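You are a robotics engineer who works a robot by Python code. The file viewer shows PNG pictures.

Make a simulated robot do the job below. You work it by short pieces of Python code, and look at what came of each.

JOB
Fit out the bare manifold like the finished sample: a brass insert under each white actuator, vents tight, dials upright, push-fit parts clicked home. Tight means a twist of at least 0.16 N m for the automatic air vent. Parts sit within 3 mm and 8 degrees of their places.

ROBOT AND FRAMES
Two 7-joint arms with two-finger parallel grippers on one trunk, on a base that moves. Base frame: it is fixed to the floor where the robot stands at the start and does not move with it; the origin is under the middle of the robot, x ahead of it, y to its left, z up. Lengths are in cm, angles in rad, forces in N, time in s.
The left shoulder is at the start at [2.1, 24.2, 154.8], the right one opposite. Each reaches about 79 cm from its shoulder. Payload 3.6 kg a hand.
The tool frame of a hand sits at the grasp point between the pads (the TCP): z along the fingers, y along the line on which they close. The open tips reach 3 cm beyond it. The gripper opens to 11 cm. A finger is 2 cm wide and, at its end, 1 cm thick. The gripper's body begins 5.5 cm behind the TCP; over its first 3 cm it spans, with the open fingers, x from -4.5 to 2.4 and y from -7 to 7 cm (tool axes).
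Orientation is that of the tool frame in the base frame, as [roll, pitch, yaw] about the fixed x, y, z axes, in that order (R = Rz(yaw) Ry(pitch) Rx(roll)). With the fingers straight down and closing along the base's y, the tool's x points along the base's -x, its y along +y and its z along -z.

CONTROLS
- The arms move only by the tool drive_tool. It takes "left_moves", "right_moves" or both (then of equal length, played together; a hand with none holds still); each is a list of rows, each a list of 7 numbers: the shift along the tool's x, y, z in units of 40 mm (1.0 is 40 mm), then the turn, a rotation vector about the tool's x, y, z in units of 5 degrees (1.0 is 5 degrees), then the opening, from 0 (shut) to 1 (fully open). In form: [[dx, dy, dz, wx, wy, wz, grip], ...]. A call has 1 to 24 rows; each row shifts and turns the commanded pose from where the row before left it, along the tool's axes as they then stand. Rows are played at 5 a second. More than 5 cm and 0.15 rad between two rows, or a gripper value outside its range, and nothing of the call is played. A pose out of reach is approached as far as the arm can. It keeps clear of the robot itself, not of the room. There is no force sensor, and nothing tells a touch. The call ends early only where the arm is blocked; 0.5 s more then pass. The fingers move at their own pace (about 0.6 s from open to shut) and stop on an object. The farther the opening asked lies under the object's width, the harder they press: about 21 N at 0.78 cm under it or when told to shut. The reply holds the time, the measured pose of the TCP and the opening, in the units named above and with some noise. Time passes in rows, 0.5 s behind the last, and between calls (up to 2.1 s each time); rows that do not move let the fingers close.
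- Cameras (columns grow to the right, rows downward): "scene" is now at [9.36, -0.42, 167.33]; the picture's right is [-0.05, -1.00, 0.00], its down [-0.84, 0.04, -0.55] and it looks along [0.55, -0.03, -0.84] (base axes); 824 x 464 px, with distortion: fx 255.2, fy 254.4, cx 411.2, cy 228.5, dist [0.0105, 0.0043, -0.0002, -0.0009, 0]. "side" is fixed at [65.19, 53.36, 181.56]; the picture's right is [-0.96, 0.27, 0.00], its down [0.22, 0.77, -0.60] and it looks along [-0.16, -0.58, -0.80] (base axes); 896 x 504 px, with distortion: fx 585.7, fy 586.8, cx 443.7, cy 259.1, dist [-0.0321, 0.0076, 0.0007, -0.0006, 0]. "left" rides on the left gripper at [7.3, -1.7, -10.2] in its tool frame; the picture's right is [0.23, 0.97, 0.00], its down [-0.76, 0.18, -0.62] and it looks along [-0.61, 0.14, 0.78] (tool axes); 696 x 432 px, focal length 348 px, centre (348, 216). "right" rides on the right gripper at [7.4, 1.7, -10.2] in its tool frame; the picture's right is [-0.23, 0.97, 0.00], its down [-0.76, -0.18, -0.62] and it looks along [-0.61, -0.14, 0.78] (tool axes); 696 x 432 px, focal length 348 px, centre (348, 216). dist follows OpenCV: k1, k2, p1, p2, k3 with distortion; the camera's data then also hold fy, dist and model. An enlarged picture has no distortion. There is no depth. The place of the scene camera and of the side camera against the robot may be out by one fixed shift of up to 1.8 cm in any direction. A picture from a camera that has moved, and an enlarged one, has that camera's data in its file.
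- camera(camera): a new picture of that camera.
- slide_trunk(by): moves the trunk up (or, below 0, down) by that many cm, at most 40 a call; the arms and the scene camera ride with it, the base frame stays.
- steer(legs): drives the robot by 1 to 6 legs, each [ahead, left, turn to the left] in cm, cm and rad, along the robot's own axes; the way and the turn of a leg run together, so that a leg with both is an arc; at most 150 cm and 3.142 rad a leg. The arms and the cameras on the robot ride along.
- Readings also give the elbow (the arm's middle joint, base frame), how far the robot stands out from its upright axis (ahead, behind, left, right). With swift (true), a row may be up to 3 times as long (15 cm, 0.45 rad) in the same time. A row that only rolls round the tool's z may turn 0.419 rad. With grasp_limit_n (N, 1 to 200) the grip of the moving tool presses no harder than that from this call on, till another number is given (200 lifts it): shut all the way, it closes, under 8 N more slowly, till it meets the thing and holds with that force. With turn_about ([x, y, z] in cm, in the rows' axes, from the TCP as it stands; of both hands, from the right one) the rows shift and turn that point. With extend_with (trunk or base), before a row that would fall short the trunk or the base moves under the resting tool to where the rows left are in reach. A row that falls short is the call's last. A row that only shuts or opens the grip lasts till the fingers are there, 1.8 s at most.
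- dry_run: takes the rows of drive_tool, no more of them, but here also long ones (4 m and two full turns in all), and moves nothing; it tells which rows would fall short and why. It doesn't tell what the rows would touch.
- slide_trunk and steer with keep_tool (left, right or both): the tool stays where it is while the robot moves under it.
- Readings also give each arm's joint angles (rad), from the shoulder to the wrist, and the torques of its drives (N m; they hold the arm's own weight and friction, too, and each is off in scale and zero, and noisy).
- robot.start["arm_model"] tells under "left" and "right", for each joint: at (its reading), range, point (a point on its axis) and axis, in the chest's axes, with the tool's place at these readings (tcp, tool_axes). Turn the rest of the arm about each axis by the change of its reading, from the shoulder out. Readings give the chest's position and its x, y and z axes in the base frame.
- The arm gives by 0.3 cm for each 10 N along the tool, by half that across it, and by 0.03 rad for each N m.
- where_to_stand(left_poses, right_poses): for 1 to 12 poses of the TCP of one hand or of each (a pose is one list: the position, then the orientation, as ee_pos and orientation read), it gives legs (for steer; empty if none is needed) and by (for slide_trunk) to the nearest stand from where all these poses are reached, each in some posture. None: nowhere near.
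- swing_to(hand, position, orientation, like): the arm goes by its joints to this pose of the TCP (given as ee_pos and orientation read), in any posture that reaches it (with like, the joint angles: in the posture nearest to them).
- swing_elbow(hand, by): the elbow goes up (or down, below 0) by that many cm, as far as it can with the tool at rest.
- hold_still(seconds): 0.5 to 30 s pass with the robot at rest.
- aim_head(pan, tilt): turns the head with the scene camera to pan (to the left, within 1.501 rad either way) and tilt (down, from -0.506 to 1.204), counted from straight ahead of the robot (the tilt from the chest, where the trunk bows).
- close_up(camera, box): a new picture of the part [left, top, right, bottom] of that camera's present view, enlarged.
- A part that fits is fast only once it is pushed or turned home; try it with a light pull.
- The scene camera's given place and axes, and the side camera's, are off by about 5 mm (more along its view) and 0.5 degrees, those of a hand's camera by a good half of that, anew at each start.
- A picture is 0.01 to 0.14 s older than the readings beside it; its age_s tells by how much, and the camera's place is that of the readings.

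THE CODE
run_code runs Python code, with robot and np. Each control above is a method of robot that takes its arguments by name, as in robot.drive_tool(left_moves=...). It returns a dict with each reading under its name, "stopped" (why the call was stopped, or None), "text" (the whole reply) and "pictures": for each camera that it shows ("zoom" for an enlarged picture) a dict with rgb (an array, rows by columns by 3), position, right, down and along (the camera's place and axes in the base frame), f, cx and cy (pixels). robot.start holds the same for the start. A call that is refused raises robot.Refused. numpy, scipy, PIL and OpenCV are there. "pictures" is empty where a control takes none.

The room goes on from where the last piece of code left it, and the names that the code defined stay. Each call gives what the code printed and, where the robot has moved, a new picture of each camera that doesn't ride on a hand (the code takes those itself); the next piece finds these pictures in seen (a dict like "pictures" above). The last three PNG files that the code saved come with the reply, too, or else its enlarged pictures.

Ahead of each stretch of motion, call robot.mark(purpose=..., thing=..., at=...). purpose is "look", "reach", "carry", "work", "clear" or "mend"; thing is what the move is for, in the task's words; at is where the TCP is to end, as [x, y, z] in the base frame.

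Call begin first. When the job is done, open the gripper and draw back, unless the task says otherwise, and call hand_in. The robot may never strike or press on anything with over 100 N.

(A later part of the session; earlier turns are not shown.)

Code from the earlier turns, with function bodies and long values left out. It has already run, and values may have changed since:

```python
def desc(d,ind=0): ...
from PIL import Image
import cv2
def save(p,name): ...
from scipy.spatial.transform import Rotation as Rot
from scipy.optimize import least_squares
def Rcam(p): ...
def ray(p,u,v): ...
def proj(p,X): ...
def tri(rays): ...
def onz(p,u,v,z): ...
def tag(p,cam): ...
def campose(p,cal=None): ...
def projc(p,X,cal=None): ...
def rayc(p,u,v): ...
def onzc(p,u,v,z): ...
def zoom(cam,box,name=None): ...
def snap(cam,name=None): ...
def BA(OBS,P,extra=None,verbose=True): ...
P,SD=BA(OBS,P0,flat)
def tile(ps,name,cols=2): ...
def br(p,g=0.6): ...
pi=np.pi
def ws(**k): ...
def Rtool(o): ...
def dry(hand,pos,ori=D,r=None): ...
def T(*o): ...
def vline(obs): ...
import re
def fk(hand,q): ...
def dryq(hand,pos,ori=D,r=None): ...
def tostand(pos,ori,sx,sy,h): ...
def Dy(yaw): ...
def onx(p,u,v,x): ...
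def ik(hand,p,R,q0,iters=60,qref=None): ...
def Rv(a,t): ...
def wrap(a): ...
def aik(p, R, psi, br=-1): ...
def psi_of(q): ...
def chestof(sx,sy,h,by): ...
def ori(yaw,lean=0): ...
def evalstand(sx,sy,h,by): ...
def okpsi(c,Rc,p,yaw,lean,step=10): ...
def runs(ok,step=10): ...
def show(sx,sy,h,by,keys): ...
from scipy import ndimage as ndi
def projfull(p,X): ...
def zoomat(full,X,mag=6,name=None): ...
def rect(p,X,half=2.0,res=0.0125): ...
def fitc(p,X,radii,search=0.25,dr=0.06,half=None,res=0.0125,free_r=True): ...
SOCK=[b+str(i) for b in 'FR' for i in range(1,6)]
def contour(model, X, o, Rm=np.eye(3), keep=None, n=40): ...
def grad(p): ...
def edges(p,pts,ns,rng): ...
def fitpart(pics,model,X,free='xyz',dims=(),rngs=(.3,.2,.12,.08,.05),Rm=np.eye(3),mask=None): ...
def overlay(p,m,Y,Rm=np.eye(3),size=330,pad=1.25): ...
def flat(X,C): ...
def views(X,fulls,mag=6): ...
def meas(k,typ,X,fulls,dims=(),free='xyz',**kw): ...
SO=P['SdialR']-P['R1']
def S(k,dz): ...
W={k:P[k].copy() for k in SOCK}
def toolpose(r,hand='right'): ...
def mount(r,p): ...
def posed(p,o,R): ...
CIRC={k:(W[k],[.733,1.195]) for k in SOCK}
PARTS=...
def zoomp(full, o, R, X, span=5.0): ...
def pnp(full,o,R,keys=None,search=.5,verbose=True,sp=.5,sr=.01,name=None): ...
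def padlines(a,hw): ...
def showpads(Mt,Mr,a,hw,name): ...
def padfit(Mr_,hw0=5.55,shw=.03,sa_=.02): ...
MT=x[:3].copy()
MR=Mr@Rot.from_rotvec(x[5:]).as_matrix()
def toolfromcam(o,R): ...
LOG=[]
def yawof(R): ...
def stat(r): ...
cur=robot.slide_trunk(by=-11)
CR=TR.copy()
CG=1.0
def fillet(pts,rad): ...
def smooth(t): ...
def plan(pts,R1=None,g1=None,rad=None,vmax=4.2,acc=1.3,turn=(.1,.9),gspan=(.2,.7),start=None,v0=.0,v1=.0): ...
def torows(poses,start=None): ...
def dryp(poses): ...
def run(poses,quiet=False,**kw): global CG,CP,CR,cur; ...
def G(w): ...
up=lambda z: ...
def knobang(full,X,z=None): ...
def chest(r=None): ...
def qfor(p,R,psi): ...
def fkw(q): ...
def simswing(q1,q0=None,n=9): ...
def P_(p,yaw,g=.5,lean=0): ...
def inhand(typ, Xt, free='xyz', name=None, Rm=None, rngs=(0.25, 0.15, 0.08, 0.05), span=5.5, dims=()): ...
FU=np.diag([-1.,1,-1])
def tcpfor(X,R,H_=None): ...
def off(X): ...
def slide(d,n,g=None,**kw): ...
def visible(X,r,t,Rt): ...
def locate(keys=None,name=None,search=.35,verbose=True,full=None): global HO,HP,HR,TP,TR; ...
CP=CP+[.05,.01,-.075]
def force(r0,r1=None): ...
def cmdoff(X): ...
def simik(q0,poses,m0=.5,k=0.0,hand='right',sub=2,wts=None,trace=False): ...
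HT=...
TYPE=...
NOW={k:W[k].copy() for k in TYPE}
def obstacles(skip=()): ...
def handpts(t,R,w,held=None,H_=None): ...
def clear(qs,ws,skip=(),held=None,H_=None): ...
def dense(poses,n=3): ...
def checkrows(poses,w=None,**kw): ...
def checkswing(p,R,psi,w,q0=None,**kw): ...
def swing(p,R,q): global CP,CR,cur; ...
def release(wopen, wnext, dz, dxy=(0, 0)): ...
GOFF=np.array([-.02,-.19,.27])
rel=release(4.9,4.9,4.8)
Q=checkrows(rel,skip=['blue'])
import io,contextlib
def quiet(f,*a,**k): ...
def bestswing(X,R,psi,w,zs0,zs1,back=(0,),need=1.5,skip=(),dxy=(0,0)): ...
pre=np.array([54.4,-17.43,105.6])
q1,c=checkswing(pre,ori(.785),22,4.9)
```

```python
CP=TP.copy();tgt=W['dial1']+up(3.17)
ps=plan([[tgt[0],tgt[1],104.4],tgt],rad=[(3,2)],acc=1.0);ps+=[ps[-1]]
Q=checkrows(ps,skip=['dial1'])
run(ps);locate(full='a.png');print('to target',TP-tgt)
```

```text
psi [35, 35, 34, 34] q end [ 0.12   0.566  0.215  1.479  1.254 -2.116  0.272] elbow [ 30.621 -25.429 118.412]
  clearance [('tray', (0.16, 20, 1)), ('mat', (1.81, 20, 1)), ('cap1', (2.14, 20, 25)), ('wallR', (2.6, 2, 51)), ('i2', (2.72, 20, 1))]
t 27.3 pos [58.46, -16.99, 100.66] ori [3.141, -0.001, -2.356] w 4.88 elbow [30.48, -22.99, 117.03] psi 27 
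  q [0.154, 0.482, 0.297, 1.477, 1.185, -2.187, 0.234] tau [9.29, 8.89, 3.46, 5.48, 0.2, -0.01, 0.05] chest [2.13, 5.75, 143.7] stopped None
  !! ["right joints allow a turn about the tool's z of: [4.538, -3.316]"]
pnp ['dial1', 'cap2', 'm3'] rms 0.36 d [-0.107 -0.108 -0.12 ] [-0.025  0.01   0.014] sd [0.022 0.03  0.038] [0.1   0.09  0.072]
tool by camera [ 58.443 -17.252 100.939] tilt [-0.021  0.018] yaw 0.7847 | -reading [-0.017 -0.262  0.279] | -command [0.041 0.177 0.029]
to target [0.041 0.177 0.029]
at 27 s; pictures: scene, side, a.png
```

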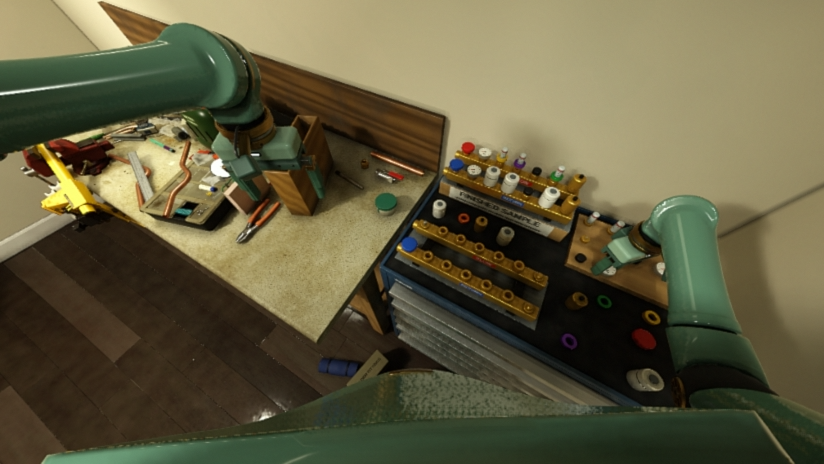

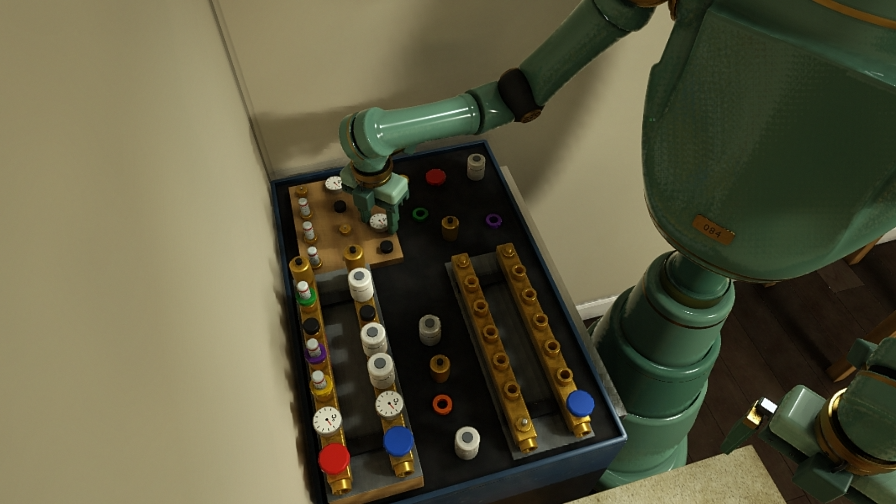

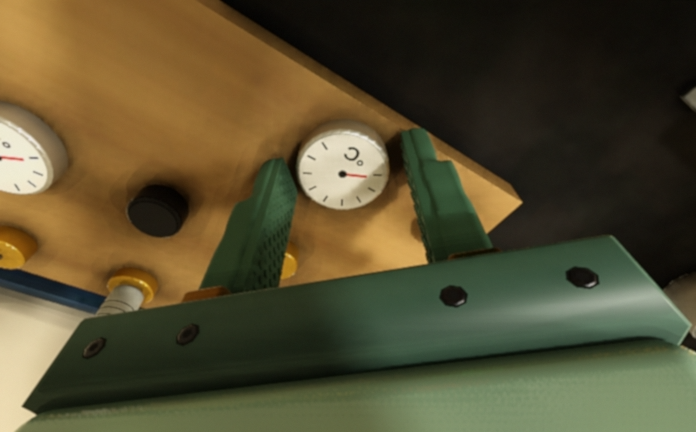

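```python
def closeon(d,wpre,**kw):
    c1=CP+np.array(d,float)
    return run([(c1,CR,G(wpre)),(c1,CR,0.0)],**kw)
ref=cur
closeon([-.03,-.11,0],4.35);CIRC.pop('dial1');locate(full='a.png');print(TP-tgt,'F',force(ref))
exp=FU@TR.T@(W['dial1']-TP);print('expected',exp);H=inhand('dial',exp,'xy','b.png');HELD='dial'
def dialang(p,X,name=None):
    f=fitc(p,X,[.17],search=.25,half=2.0);Xc=f['X'];im=rect(p,Xc,2.0).astype(np.float32);c0=(im.shape[0]-1)/2
    th=np.radians(np.arange(0,360,.25));rr=np.arange(1.3,1.52,.02)/.0125
    pr=cv2.remap(im,(c0-np.sin(th)[:,None]*rr).astype(np.float32),(c0-np.cos(th)[:,None]*rr).astype(np.float32),cv2.INTER_LINEAR).mean((1,2))
    pr=ndi.median_filter(pr,61,mode='wrap')-pr;a=np.arange(-60,61)
    sc=[sum(pr[(k*120+j)%1440] for k in range(-4,5)) for j in a];t=a[int(np.argmax(ndi.gaussian_filter1d(sc,4)))]/4
    rr=np.arange(.4,.9,.02)/.0125;pr=cv2.remap(im,(c0-np.sin(th)[:,None]*rr).astype(np.float32),(c0-np.cos(th)[:,None]*rr).astype(np.float32),cv2.INTER_LINEAR).mean(1)
    nd=np.degrees(th[ndi.gaussian_filter1d(pr[:,0]-pr[:,1],8,mode='wrap').argmax()])
    if name: Image.fromarray(im.astype(np.uint8)).save(name)
    return Xc,t,nd
z=zoomp(HP,HO,HR,W['dial1']+up(1.22));print('held dial',dialang(posed(z,HO,HR),P['dial1'],'c.png'))
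D1=snap('side');print('sample',[dialang(zoomat(D1,P[k]),P[k])[1:] for k in('SdialR','SdialF')])
```

```text
t 28.5 pos [58.4, -17.19, 100.93] ori [3.141, 0.0, -2.356] w 3.67 elbow [30.26, -22.83, 117.17] psi 27 
  q [0.15, 0.483, 0.3, 1.48, 1.19, -2.189, 0.234] tau [9.26, 9.53, 3.47, 5.71, 0.13, 0.06, -0.02] chest [2.13, 5.75, 143.7] stopped None
  !! ["right joints allow a turn about the tool's z of: [4.538, -3.316]"]
pnp ['cap2', 'i3', 'm3'] rms 0.40 d [-0.172 -0.07   0.01 ] [-0.04  -0.008 -0.047] sd [0.054 0.037 0.052] [0.097 0.093 0.089]
tool by camera [ 58.345 -17.416 101.087] tilt [0.051 0.018] yaw 0.7861 | -reading [-0.055 -0.226  0.157] | -command [-0.026  0.123  0.177]
[-0.056  0.013  0.177] F [ 0.703 -0.21   0.257]
expected [ 0.027 -0.048 -3.347]
in hand (upright tool frame) [-0.083 -0.056 -3.347] [0.44] 
held dial (array([ 58.316, -17.488,  98.96 ]), np.float64(-0.25), np.float64(114.75000000000001))
sample [(np.float64(0.0), np.float64(114.75000000000001)), (np.float64(0.0), np.float64(115.0))]
at 28 s; pictures: scene, side, a.png, b.png, c.png
```

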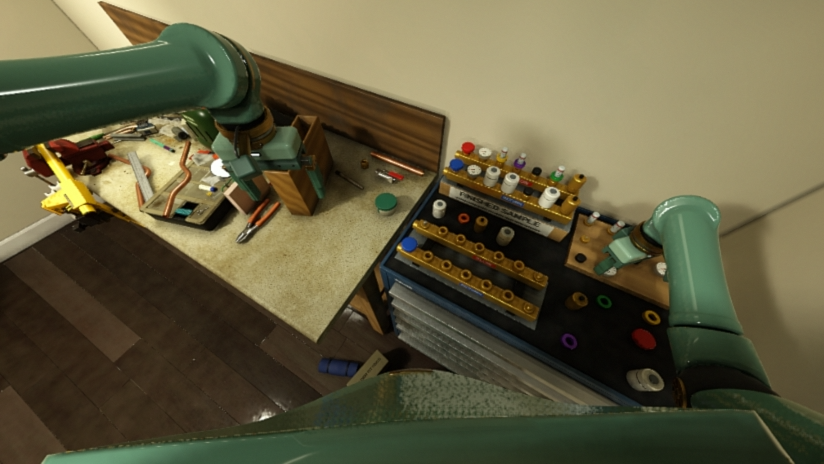

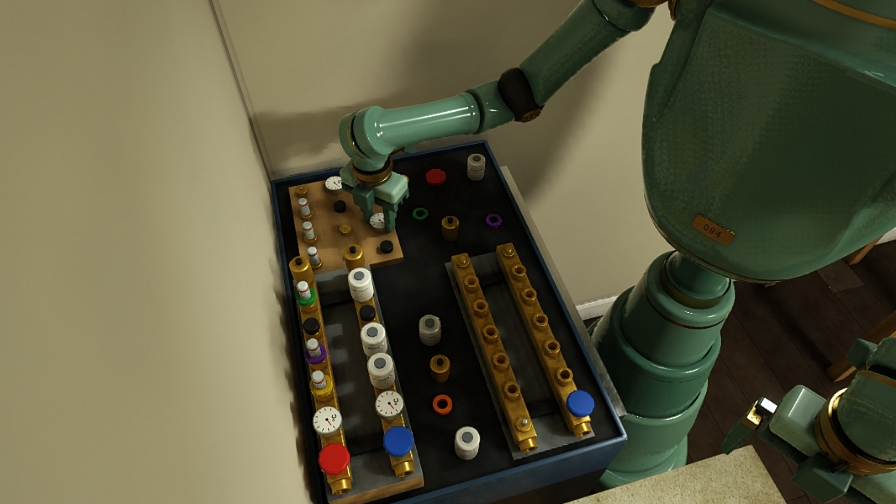

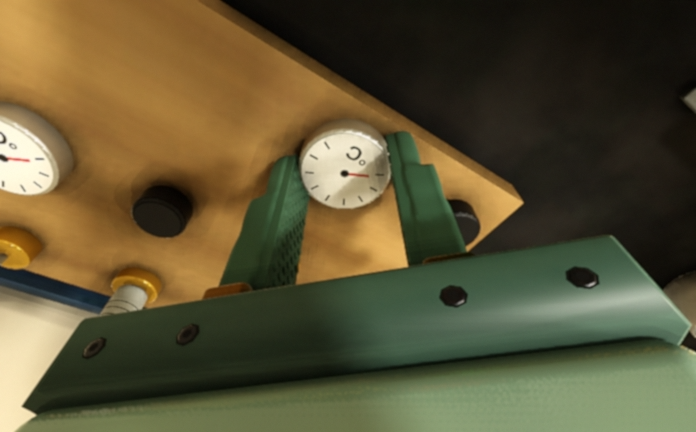

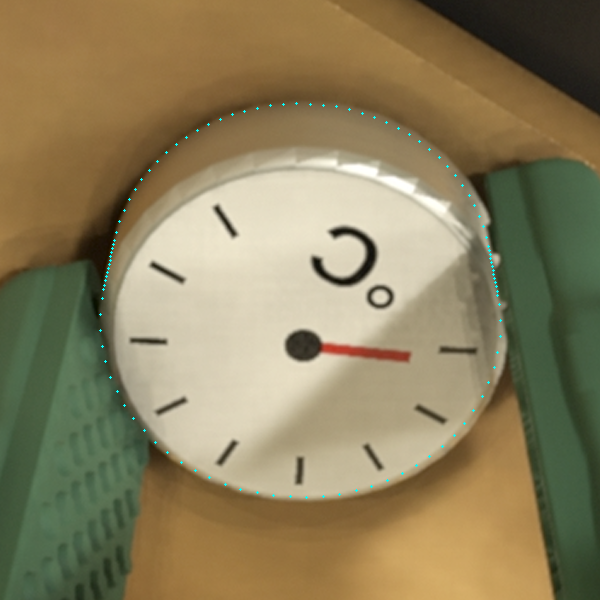

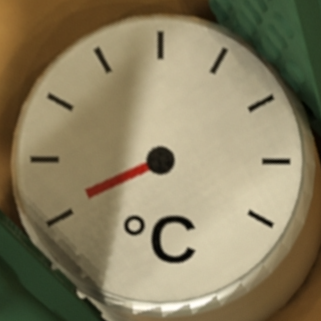

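```python
def ticks(p,X,th0=0.):
    f=fitc(p,X,[.17],search=.3,half=2.0);Xc=f['X'];im=rect(p,Xc,2.0).astype(np.float32).mean(2);c0=(im.shape[0]-1)/2
    bg=ndi.grey_closing(ndi.gaussian_filter(im,1),size=(19,19));dk=np.clip(1-ndi.gaussian_filter(im,1)/bg-.25,0,1)
    I,J=np.indices(im.shape);x=-(I-c0)*.0125;y=-(J-c0)*.0125;out=[]
    for k in range(-4,5):
        a=th0+np.radians(30*k);u=x*np.cos(a)+y*np.sin(a);v=-x*np.sin(a)+y*np.cos(a);m=(u>1.15)&(u<1.7)&(np.abs(v)<.15);w=dk*m
        if w.sum()>20:
            w=np.minimum(w/np.percentile(w[w>0],70),1);out.append((k,(w*x).sum()/w.sum(),(w*y).sum()/w.sum()))
    return Xc,np.array(out)
for k in('SdialR','SdialF'):
    Xc,t=ticks(zoomat(D1,P[k]),P[k]);print(np.hypot(t[:,1],t[:,2]),np.hypot(t[:,1],t[:,2]).mean())
RT=np.hypot(t[:,1],t[:,2]).mean()
def dialinhand(H0,th0):
    z=zoomp(HP,FU@MT,FU@MR,H0+up(1.22),5);q=posed(z,FU@MT,FU@MR);X=H0+up(1.22)
    for it in range(3):
        Xc,t=ticks(q,X,th0);a=th0+np.radians(30*t[:,0]);A=np.c_[np.cos(a),np.sin(a)]*RT
        so=least_squares(lambda x:(x[0]*(A@np.array([[np.cos(x[1]),np.sin(x[1])],[-np.sin(x[1]),np.cos(x[1])]]))-t[:,1:]).ravel(),[1,0],loss='cauchy',f_scale=.008)
        s,dth=so.x;o=FU@MT;X=o+(Xc-o)/s;th0+=dth
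    print('dial in hand',X-up(1.22),'angle %.2f'%np.degrees(th0),'res',np.abs(so.fun).mean());return X-up(1.22),th0
Hd,thd=dialinhand(H,-.786)
qs=[l['q'] for l in LOG[-3:]];print([fkw(np.array(q))[0] for q in qs])
```

```text
[1.436 1.435 1.435 1.435 1.434 1.434 1.435 1.432 1.432] 1.4343314397991027
[1.436 1.434 1.436 1.433 1.431 1.433 1.435 1.434 1.435] 1.4341083121993037
dial in hand [-0.143 -0.012 -3.231] angle -45.34 res 0.0036985358570575232
[array([ 54.412, -17.482, 105.579]), array([ 58.538, -17.172, 101.047]), array([ 58.445, -17.266, 101.054])]
at 28 s; pictures: 497_zoom.png, 498_zoom.png, 499_zoom.png
```

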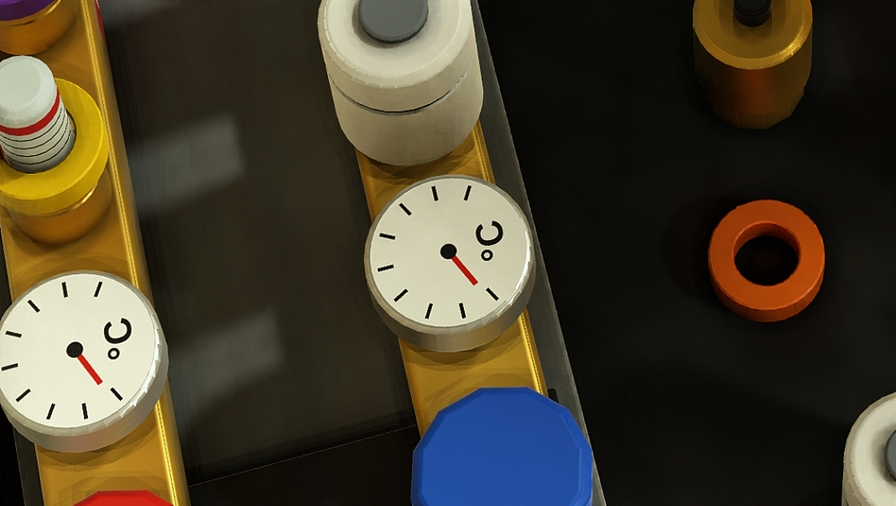

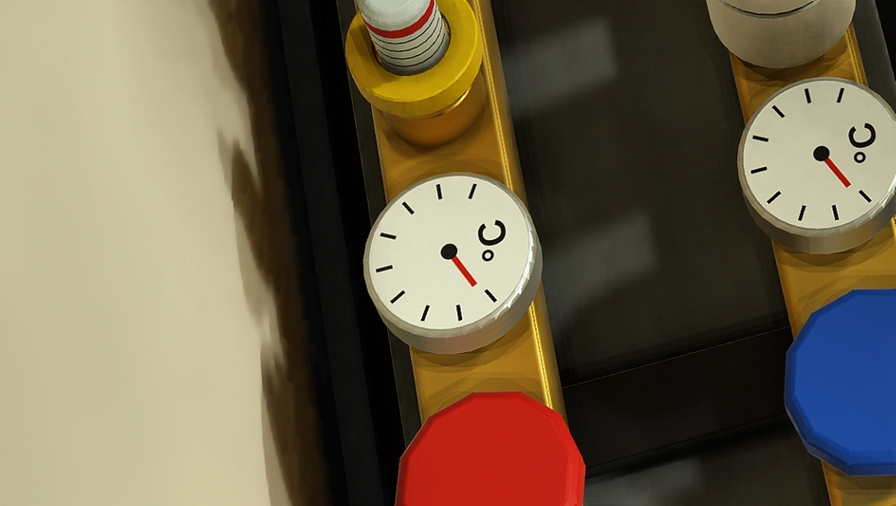

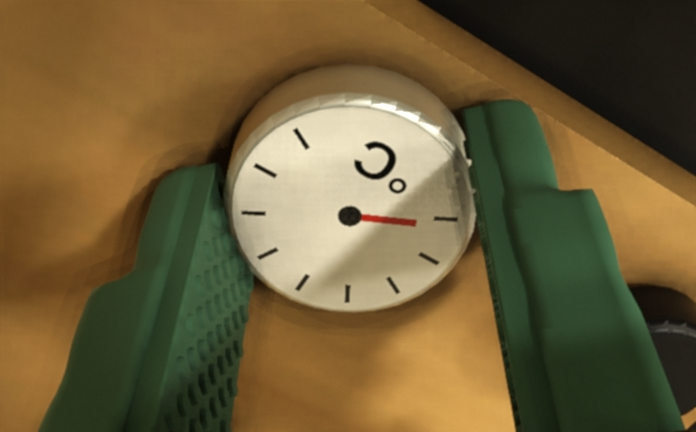

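```python
H=Hd.copy()
def carryplan(X,Rp,zc,lift=2.2,via=None,last=1.4):
    hov=tcpfor(X,Rp);pts=[[CP[0],CP[1],zc]]+(via or [])+[[hov[0],hov[1],max(zc,hov[2]+last)],hov]
    rad=[(max(zc-CP[2]-lift,.5),5)]+[6]*len(via or [])+[(5,max(zc-hov[2],last)*.9)]
    return plan(pts,Rp,0.0,rad=rad,turn=(.15,.9))
Rp=ori(-thd);ps=carryplan(W['R1']+up(1.75),Rp,107.8,lift=2.5)
Q=checkrows(ps,w=3.7,skip=['dial1'],held=(.7,-1.4),H_=H);t=dryp(ps)
assert 'every row' in t
robot.mark(purpose='carry',thing='dial',at=list(tcpfor(W['R1'],Rp)))
PARTS.pop('R0');run(ps);locate(full='a.png');Hd,thd=dialinhand(H,thd);H=Hd.copy();print('off',off(W['R1']),'cmd',cmdoff(W['R1']))
```

```text
psi [26, 31, 45, 48, 48, 48, 46, 43] q end [ 0.705  0.218 -0.994  1.608  1.522 -2.274  1.611] elbow [ 36.718  -6.334 121.084]
  clearance [('tray', (-1.15, 0, 51)), ('R1', (0.34, 47, 51)), ('mat', (0.5, 0, 51)), ('blue', (0.95, 47, 25)), ('F5', (1.58, 25, 55))]
dry 16 every row is in reach
t 32.1 pos [38.38, 22.4, 106.58] ori [3.141, 0.0, -2.356] w 3.67 elbow [34.57, -5.53, 119.0] psi 34 
  q [0.62, 0.15, -0.866, 1.604, 1.477, -2.396, 1.602] tau [13.47, -3.28, 4.45, 4.97, 0.23, 0.15, -0.03] chest [2.13, 5.74, 143.73] stopped None
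  !! ["right joints allow a turn about the tool's z of: [1.571, -4.538]"]
pnp ['F2', 'F3', 'R2', 'R3', 'orange', 'actA', 'ventA'] rms 0.56 d [-0.026  0.131  0.092] [-0.151  0.028 -0.087] sd [0.014 0.022 0.026] [0.074 0.05  0.034]
tool by camera [ 38.463  22.269 106.736] tilt [ 0.029 -0.129] yaw 0.7846 | -reading [ 0.083 -0.131  0.156] | -command [0.098 0.063 0.06 ]
dial in hand [-0.133 -0.013 -3.232] angle -45.34 res 0.0031361214443700663
off [0.107 0.064 1.809] cmd [0.008 0.007 1.749]
at 32 s; pictures: scene, side, a.png
```

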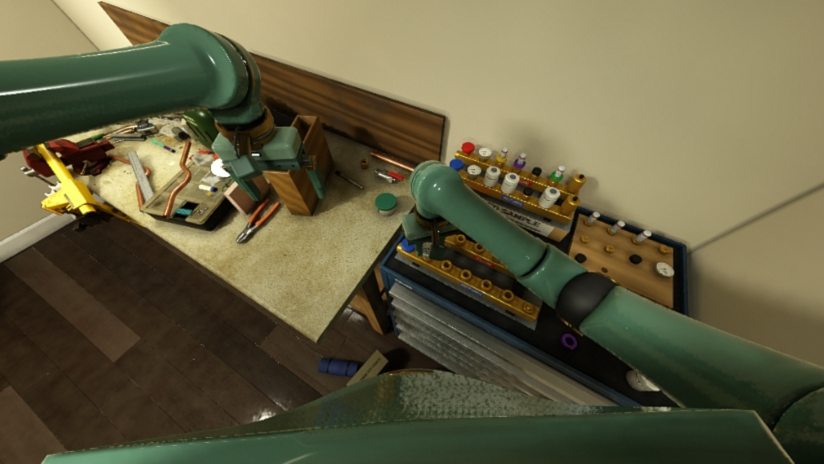

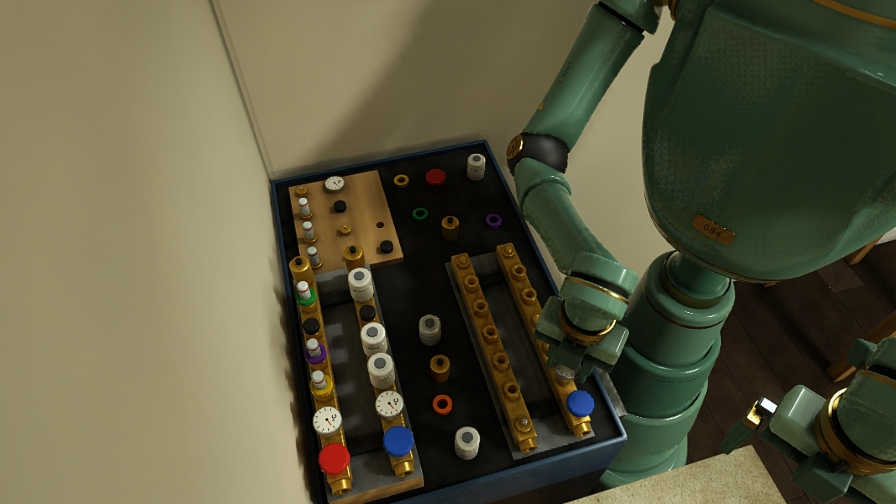

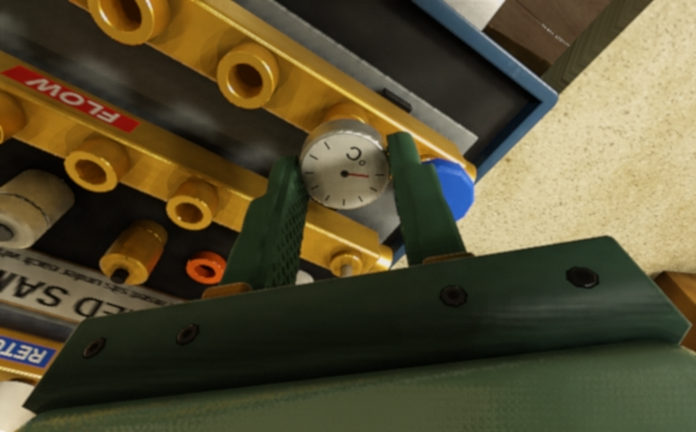

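```python
e=off(W['R1']);ref0=cur
run(slide([-e[0]*.8,-e[1]*.8,1.35-e[2]],3));locate();print('off',off(W['R1']),'cmd',cmdoff(W['R1']),'F',force(ref0))
D1=snap('side');zoomat(D1,W['R1']+up(1.5),name='a.png');zoomat(D1,W['dial1'],name='b.png')
f=fitc(zoomat(D1,W['dial1']),W['dial1'],[.75],dr=.12);print(f['X'],f['r'],f['inl'])
```

```text
t 33.2 pos [38.42, 22.39, 106.25] ori [3.139, -0.001, -2.356] w 3.67 elbow [34.38, -5.43, 119.13] psi 34 
  q [0.616, 0.15, -0.866, 1.595, 1.461, -2.381, 1.587] tau [12.07, -2.41, 3.86, 4.82, 0.1, 0.12, 0.03] chest [2.07, 5.68, 143.77] stopped None
  !! ["right joints allow a turn about the tool's z of: [1.571, -4.538]"]
pnp ['F2', 'F3', 'R2', 'R3', 'orange', 'actA', 'ventA'] rms 0.60 d [-0.009 -0.004 -0.176] [-0.201  0.115 -0.063] sd [0.014 0.022 0.027] [0.077 0.053 0.035]
tool by camera [ 38.396  22.244 106.404] tilt [-0.1   -0.129] yaw 0.7846 | -reading [-0.024 -0.146  0.154] | -command [0.116 0.09  0.187]
off [0.032 0.039 1.477] cmd [-0.077 -0.044  1.29 ] F [ 0.086 -0.461 -2.163]
[ 58.404 -17.391  97.74 ] [0.768] 1.0
at 33 s; pictures: scene, side, a.png, b.png
```

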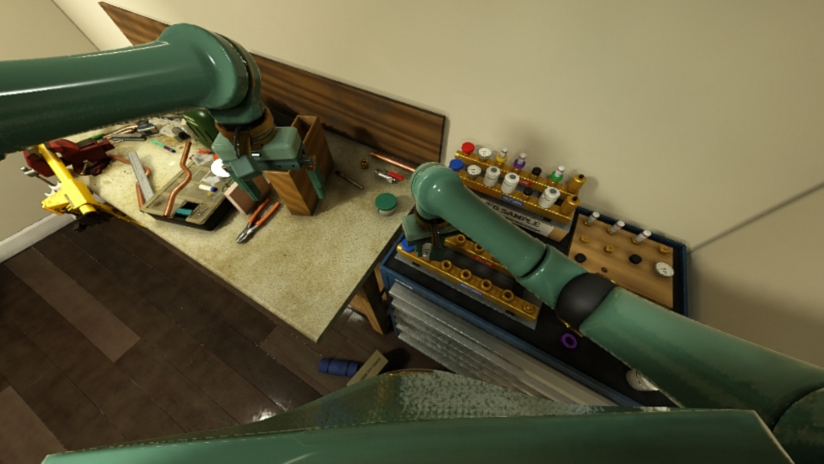

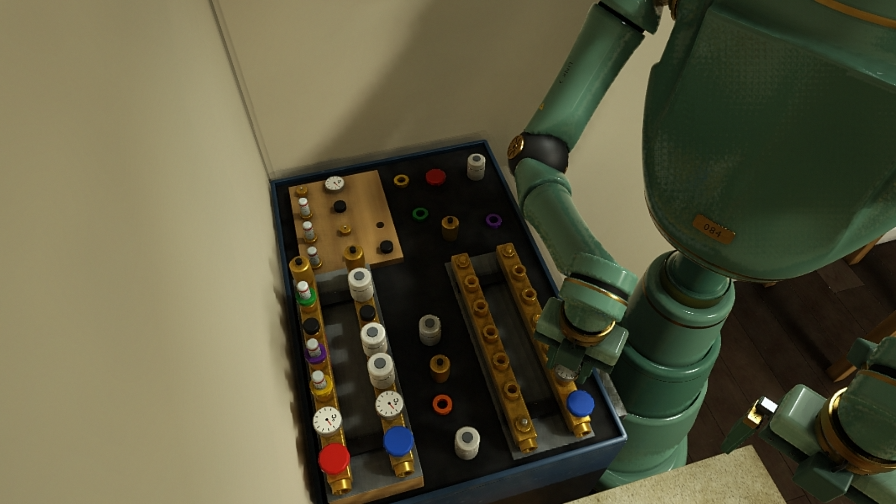

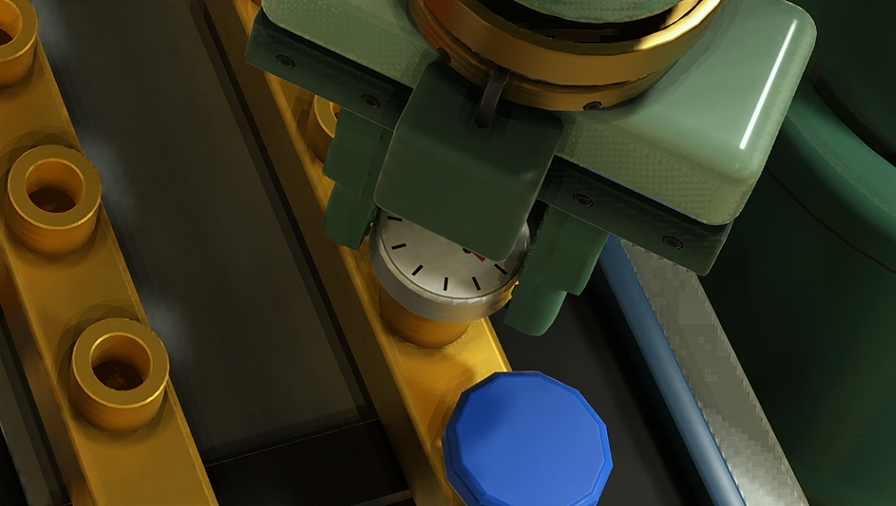

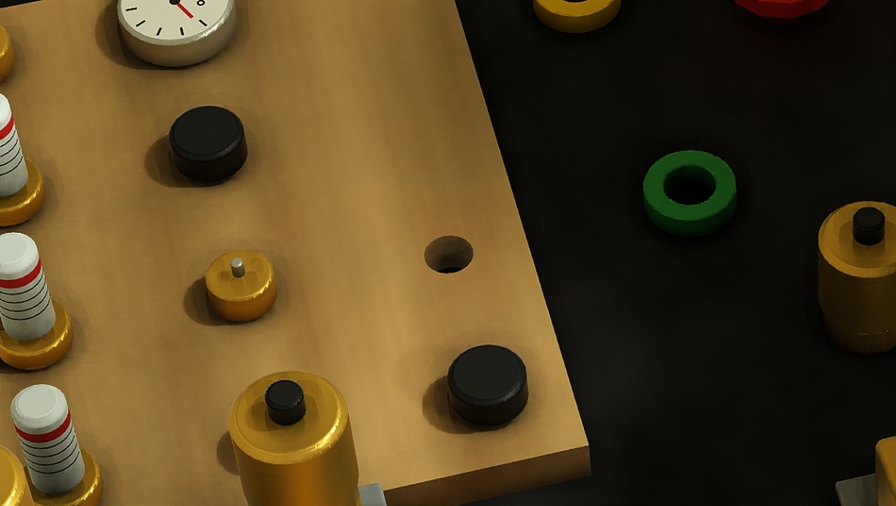

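```python
Hd,thd=dialinhand(H,thd)
run(slide([-.03,-.035,-.4],3));locate();print('off',off(W['R1']),'cmd',cmdoff(W['R1']),'F',force(ref0));Hd,thd=dialinhand(H,thd)
save(HP,'a.png')
```

```text
dial in hand [-0.133 -0.013 -3.233] angle -45.34 res 0.0036036793549226085
t 34.0 pos [38.48, 22.38, 105.75] ori [-3.138, -0.003, -2.354] w 3.67 elbow [33.99, -5.45, 118.93] psi 34 
  q [0.609, 0.147, -0.869, 1.585, 1.44, -2.365, 1.571] tau [13.33, -3.83, 4.2, 5.61, 0.26, 0.37, 0.05] chest [2.1, 5.67, 143.76] stopped None
  !! ["right joints allow a turn about the tool's z of: [1.571, -4.538]"]
pnp ['F2', 'F3', 'R2', 'R3', 'orange', 'actA', 'ventA'] rms 0.56 d [ 0.004 -0.046 -0.019] [-0.189  0.02  -0.087] sd [0.013 0.021 0.025] [0.075 0.049 0.035]
tool by camera [ 38.359  22.253 105.918] tilt [ 0.004 -0.342] yaw 0.7844 | -reading [-0.121 -0.127  0.168] | -command [0.109 0.133 0.101]
off [0.001 0.035 0.992] cmd [-0.107 -0.079  0.89 ] F [-0.436  1.089  0.376]
dial in hand [-0.13  -0.015 -3.237] angle -45.33 res 0.0032442165712968283
at 34 s; pictures: scene, side, a.png
```

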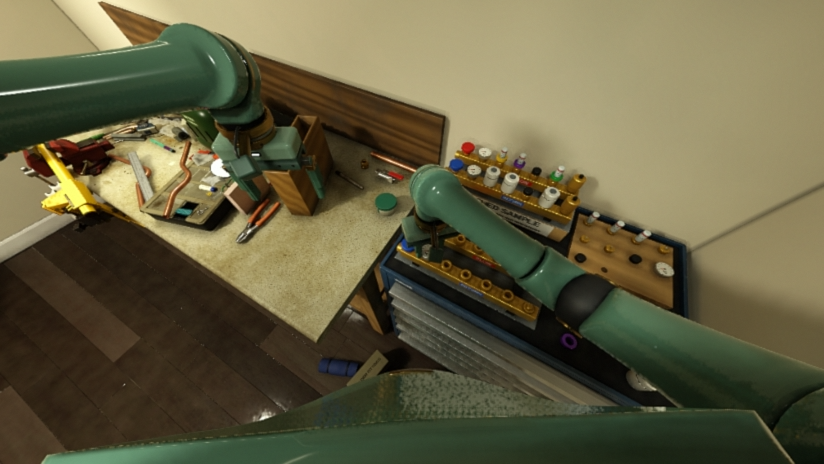

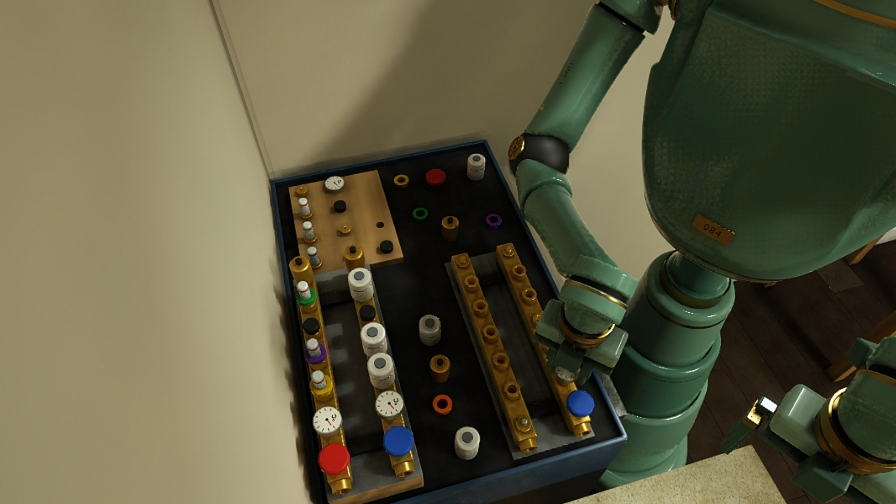

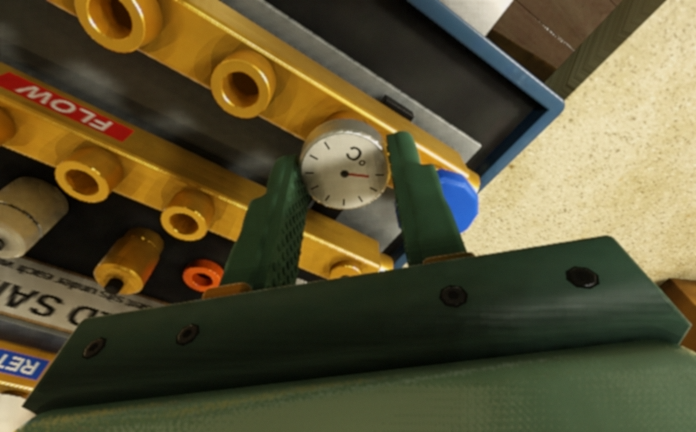

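```python
def press(X,zerr,depth=.6,lat=(0,0),n=None):
    d=-depth-zerr-cmdoff(X)[2];n=n or int(np.clip(np.ceil(abs(d)/.3),3,7))
    run(slide([lat[0],lat[1],d],n),quiet=True);locate(verbose=False);print('PRESS off',off(X),'F',force(ref0),'w',cur['right_grip_width']);return off(X)
def pull(X,zerr,h=.33):
    z0=TP[2];run(slide([0,0,TP[2]+h-zerr-CP[2]],3),quiet=True);locate(verbose=False);print('PULL rose %.3f'%(TP[2]-z0),'off',off(X),'F',force(ref0));return TP[2]-z0
robot.mark(purpose='work',thing='dial',at=list(tcpfor(W['R1'],Rp)))
e=press(W['R1'],.09,lat=(0,.03));Hd,thd=dialinhand(H,thd)
if abs(e[2])<.1: pull(W['R1'],.09);Hd,thd=dialinhand(H,thd)
save(HP,'a.png')
```

```text
!! ["right joints allow a turn about the tool's z of: [1.571, -4.538]"]
tool by camera [ 38.337  22.192 105.005] tilt [ 0.27  -0.117] yaw 0.7850 | -reading [ 0.027 -0.218  0.135] | -command [0.087 0.043 0.768]
PRESS off [-0.006 -0.012  0.078] F [ -0.905   4.064 -16.604] w 3.67
dial in hand [-0.119 -0.017 -3.252] angle -45.28 res 0.003058913753467985
  !! ["right joints allow a turn about the tool's z of: [1.571, -4.538]"]
tool by camera [ 38.281  22.181 105.46 ] tilt [ 0.38  -0.035] yaw 0.7838 | -reading [-0.099 -0.109  0.23 ] | -command [0.031 0.031 0.215]
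PULL rose 0.455 off [-0.056 -0.019  0.533] F [-4.713 -3.012  2.905]
dial in hand [-0.124 -0.014 -3.245] angle -45.29 res 0.0026143711309980964
at 36 s; pictures: scene, side, a.png
```

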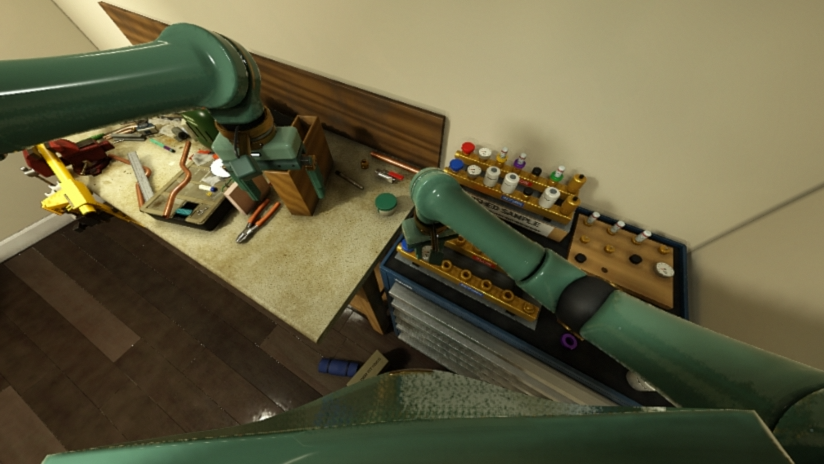

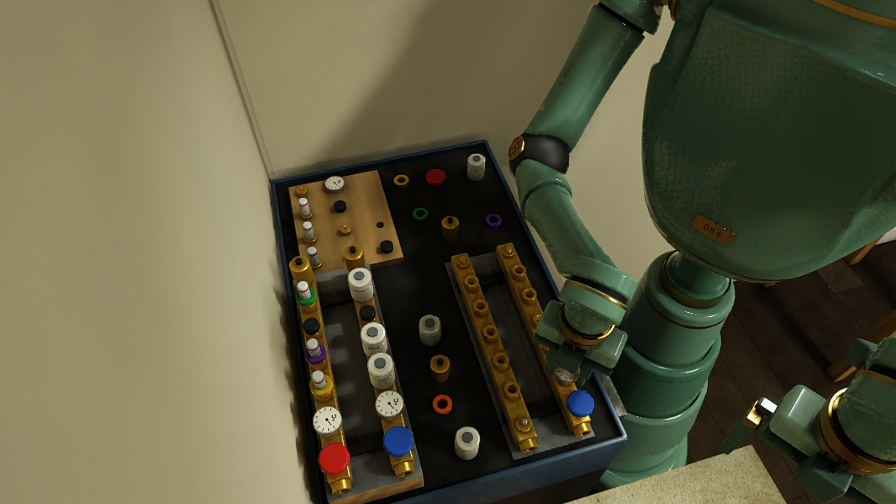

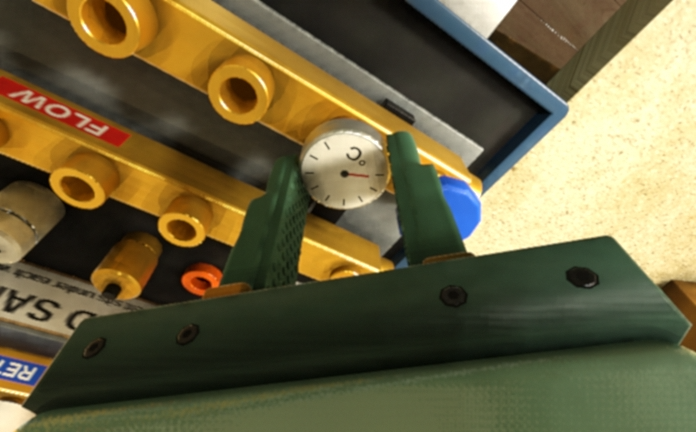

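```python
robot.mark(purpose='mend',thing='dial',at=list(tcpfor(W['R1']+up(1.7),Rp)))
H=Hd.copy()
run(slide([.05,.03,1.7-off(W['R1'])[2]],4),quiet=True);locate(verbose=False);Hd,thd=dialinhand(H,thd);H=Hd.copy();print('off',off(W['R1']),'cmd',cmdoff(W['R1']),'F',force(ref0));save(HP,'a.png')
```

```text
!! ["right joints allow a turn about the tool's z of: [1.571, -4.538]"]
tool by camera [ 38.199  22.335 106.55 ] tilt [ 0.004 -0.144] yaw 0.7847 | -reading [ 0.029 -0.115  0.18 ] | -command [-0.101  0.155  0.125]
dial in hand [-0.119 -0.014 -3.251] angle -45.28 res 0.0026441334390508225
off [-0.148  0.138  1.605] cmd [-0.047 -0.01   1.479] F [ 0.386 -0.541 -0.968]
at 38 s; pictures: scene, side, a.png
```

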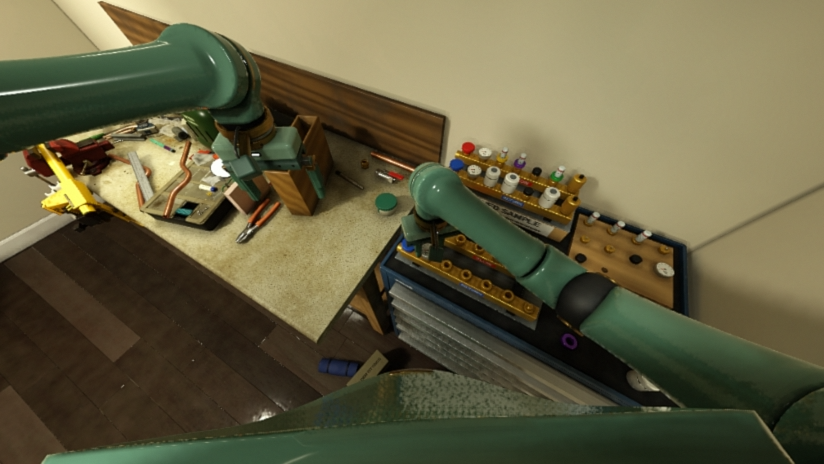

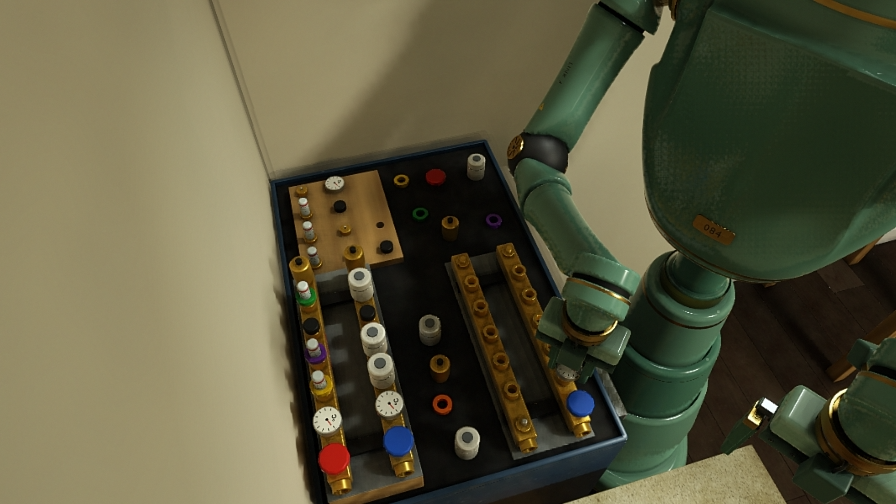

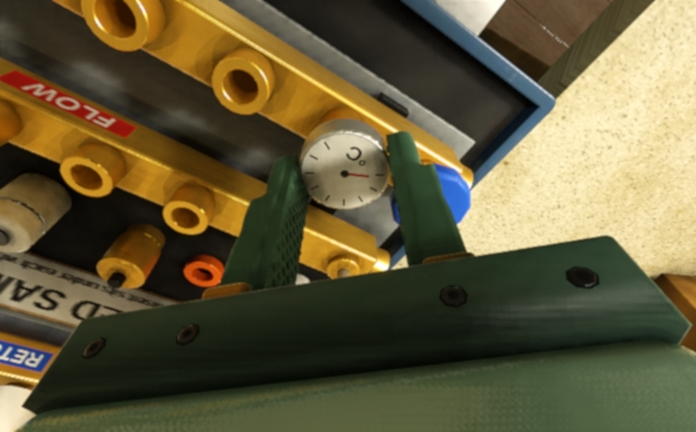

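```python
c=cmdoff(W['R1']);print(cur['right_joint angles'],cur['right_joint torques'],cur['chest position'],cur['chest axes'])
run(slide([-.08-c[0],-.08-c[1],-.25],3),quiet=True);locate(verbose=False);print('off',off(W['R1']),'cmd',cmdoff(W['R1']),'F',force(ref0));print(cur['right_joint angles'],cur['right_joint torques'],cur['chest position'],cur['chest axes']);save(HP,'a.png')
```

```text
[0.618, 0.152, -0.874, 1.604, 1.47, -2.386, 1.602] [12.5, -2.06, 4.92, 4.91, 0.11, 0.14, -0.03] [2.01, 5.73, 143.82] [[0.845, 0.5346, -0.0149], [-0.5346, 0.8451, -0.0003], [0.0125, 0.0082, 0.9999]]
  !! ["right joints allow a turn about the tool's z of: [1.571, -4.538]"]
tool by camera [ 38.331  22.25  106.411] tilt [ 0.009 -0.133] yaw 0.7844 | -reading [ 0.001 -0.19   0.271] | -command [0.064 0.141 0.236]
off [-0.016  0.054  1.465] cmd [-0.08  -0.08   1.229] F [-1.431 -0.168 -2.987]
[0.616, 0.152, -0.873, 1.6, 1.461, -2.379, 1.593] [11.23, -2.76, 3.46, 4.9, 0.42, 0.4, 0.03] [2.03, 5.67, 143.83] [[0.8451, 0.5344, -0.0148], [-0.5344, 0.8452, 0.0001], [0.0126, 0.0078, 0.9999]]
at 38 s; pictures: scene, side, a.png
```

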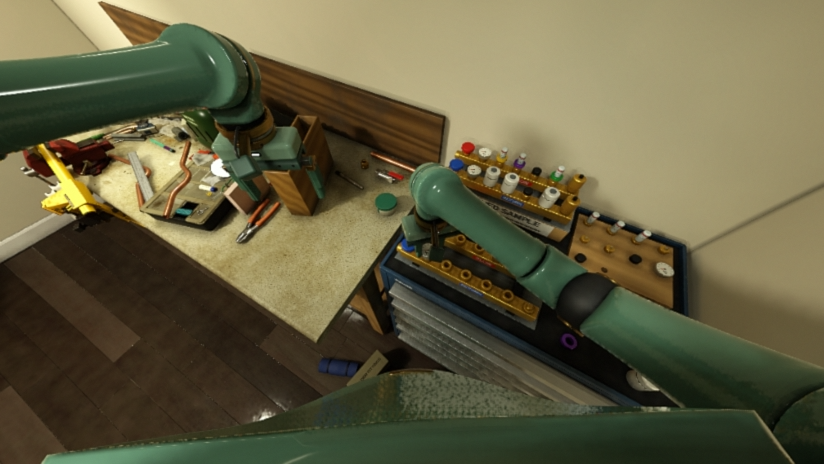

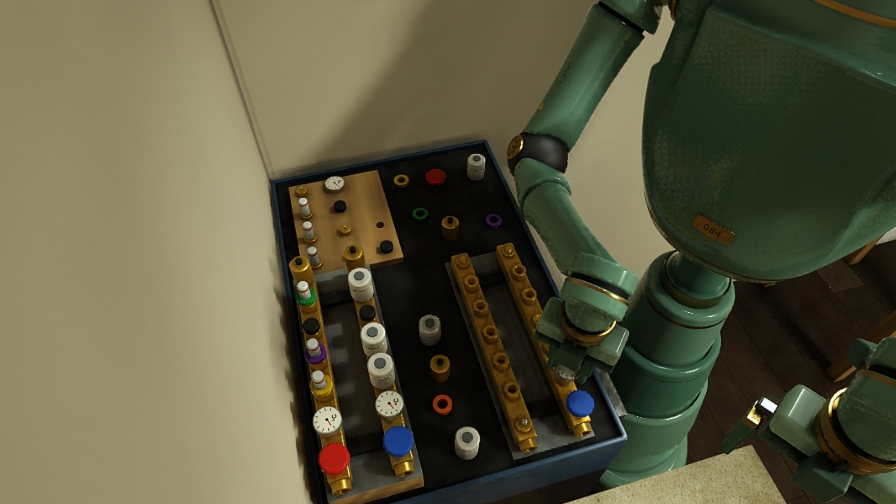

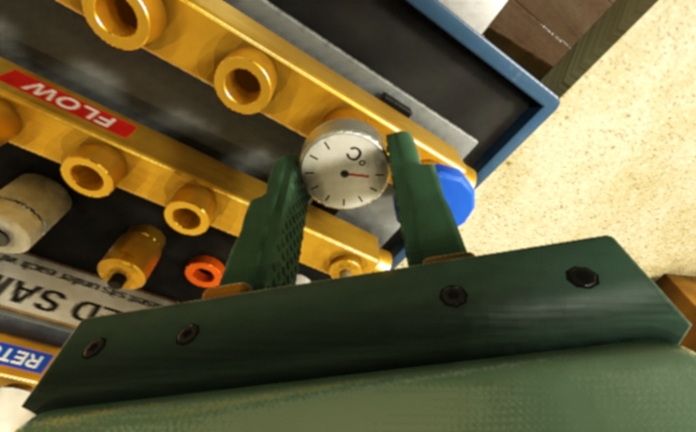

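```python
def run(poses,quiet=False,**kw):
    global CP,CR,CG,cur
    n=len(poses);parts=[poses] if n<=24 else [poses[:n//2],poses[n//2:]]
    for ps in parts:
        cur=robot.drive_tool(right_moves=torows(ps),**kw);CP,CR,CG=ps[-1][0].copy(),ps[-1][1].copy(),ps[-1][2]
        if not quiet: stat(cur)
        extra=[l for l in cur['text'].split('\n') if not re.match(r'(time_s|left_|right_|right joints allow|left joints allow|trunk tr|robot x|stands out|chest|head pan)',l)]
        if extra: print('  !!',extra)
        if cur['stopped']: raise RuntimeError(cur['stopped'])
    return cur
robot.mark(purpose='work',thing='dial',at=list(tcpfor(W['R1'],Rp)))
e=press(W['R1'],.09,depth=1.0,lat=(-.01,-.01));Hd,thd=dialinhand(H,thd);H=Hd.copy();print(off(W['R1']));save(HP,'a.png')
```

```text
tool by camera [ 38.389  22.235 104.692] tilt [0.131 0.059] yaw 0.7855 | -reading [-0.001 -0.285  0.172] | -command [0.132 0.135 0.836]
PRESS off [ 0.048  0.049 -0.254] F [  0.748   4.9   -19.37 ] w 3.68
dial in hand [-0.18  -0.016 -2.922] angle -45.26 res 0.0024553299515641825
[0.007 0.004 0.074]
at 40 s; pictures: scene, side, a.png
```

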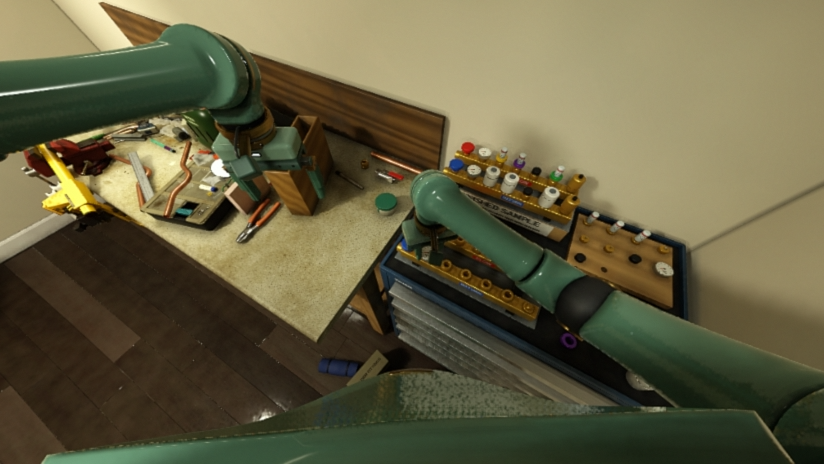

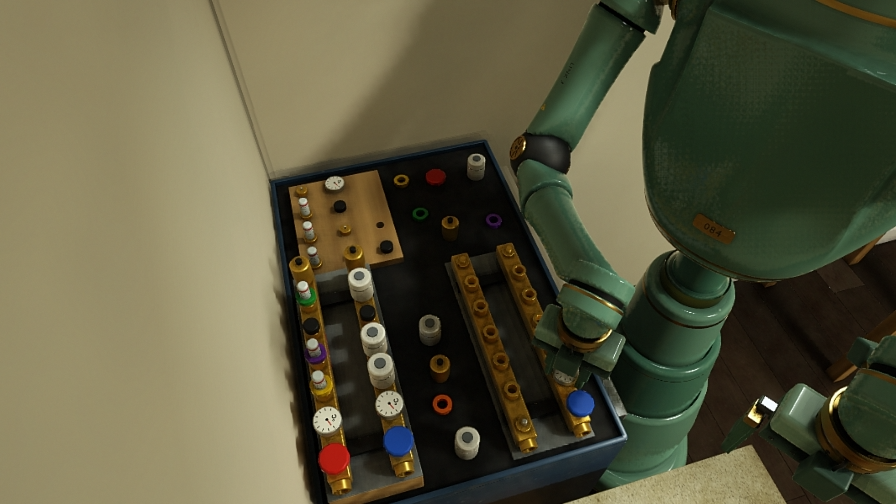

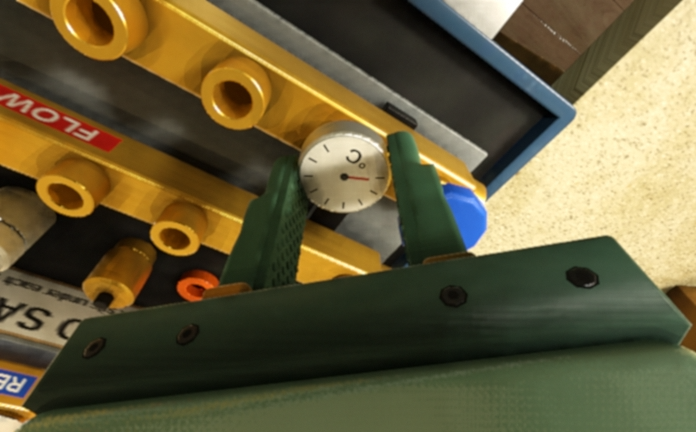

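```python
pull(W['R1'],.09,h=.3);Hd,thd=dialinhand(H,thd);save(HP,'a.png')
```

```text
tool by camera [ 38.393  22.235 104.694] tilt [ 0.053 -0.004] yaw 0.7852 | -reading [ 0.003 -0.285  0.174] | -command [ 0.135  0.136 -0.208]
PULL rose 0.002 off [0.006 0.001 0.077] F [-1.273 -0.754  6.804]
dial in hand [-0.183 -0.014 -2.923] angle -45.24 res 0.0028079904980180506
at 41 s; pictures: scene, side, a.png
```

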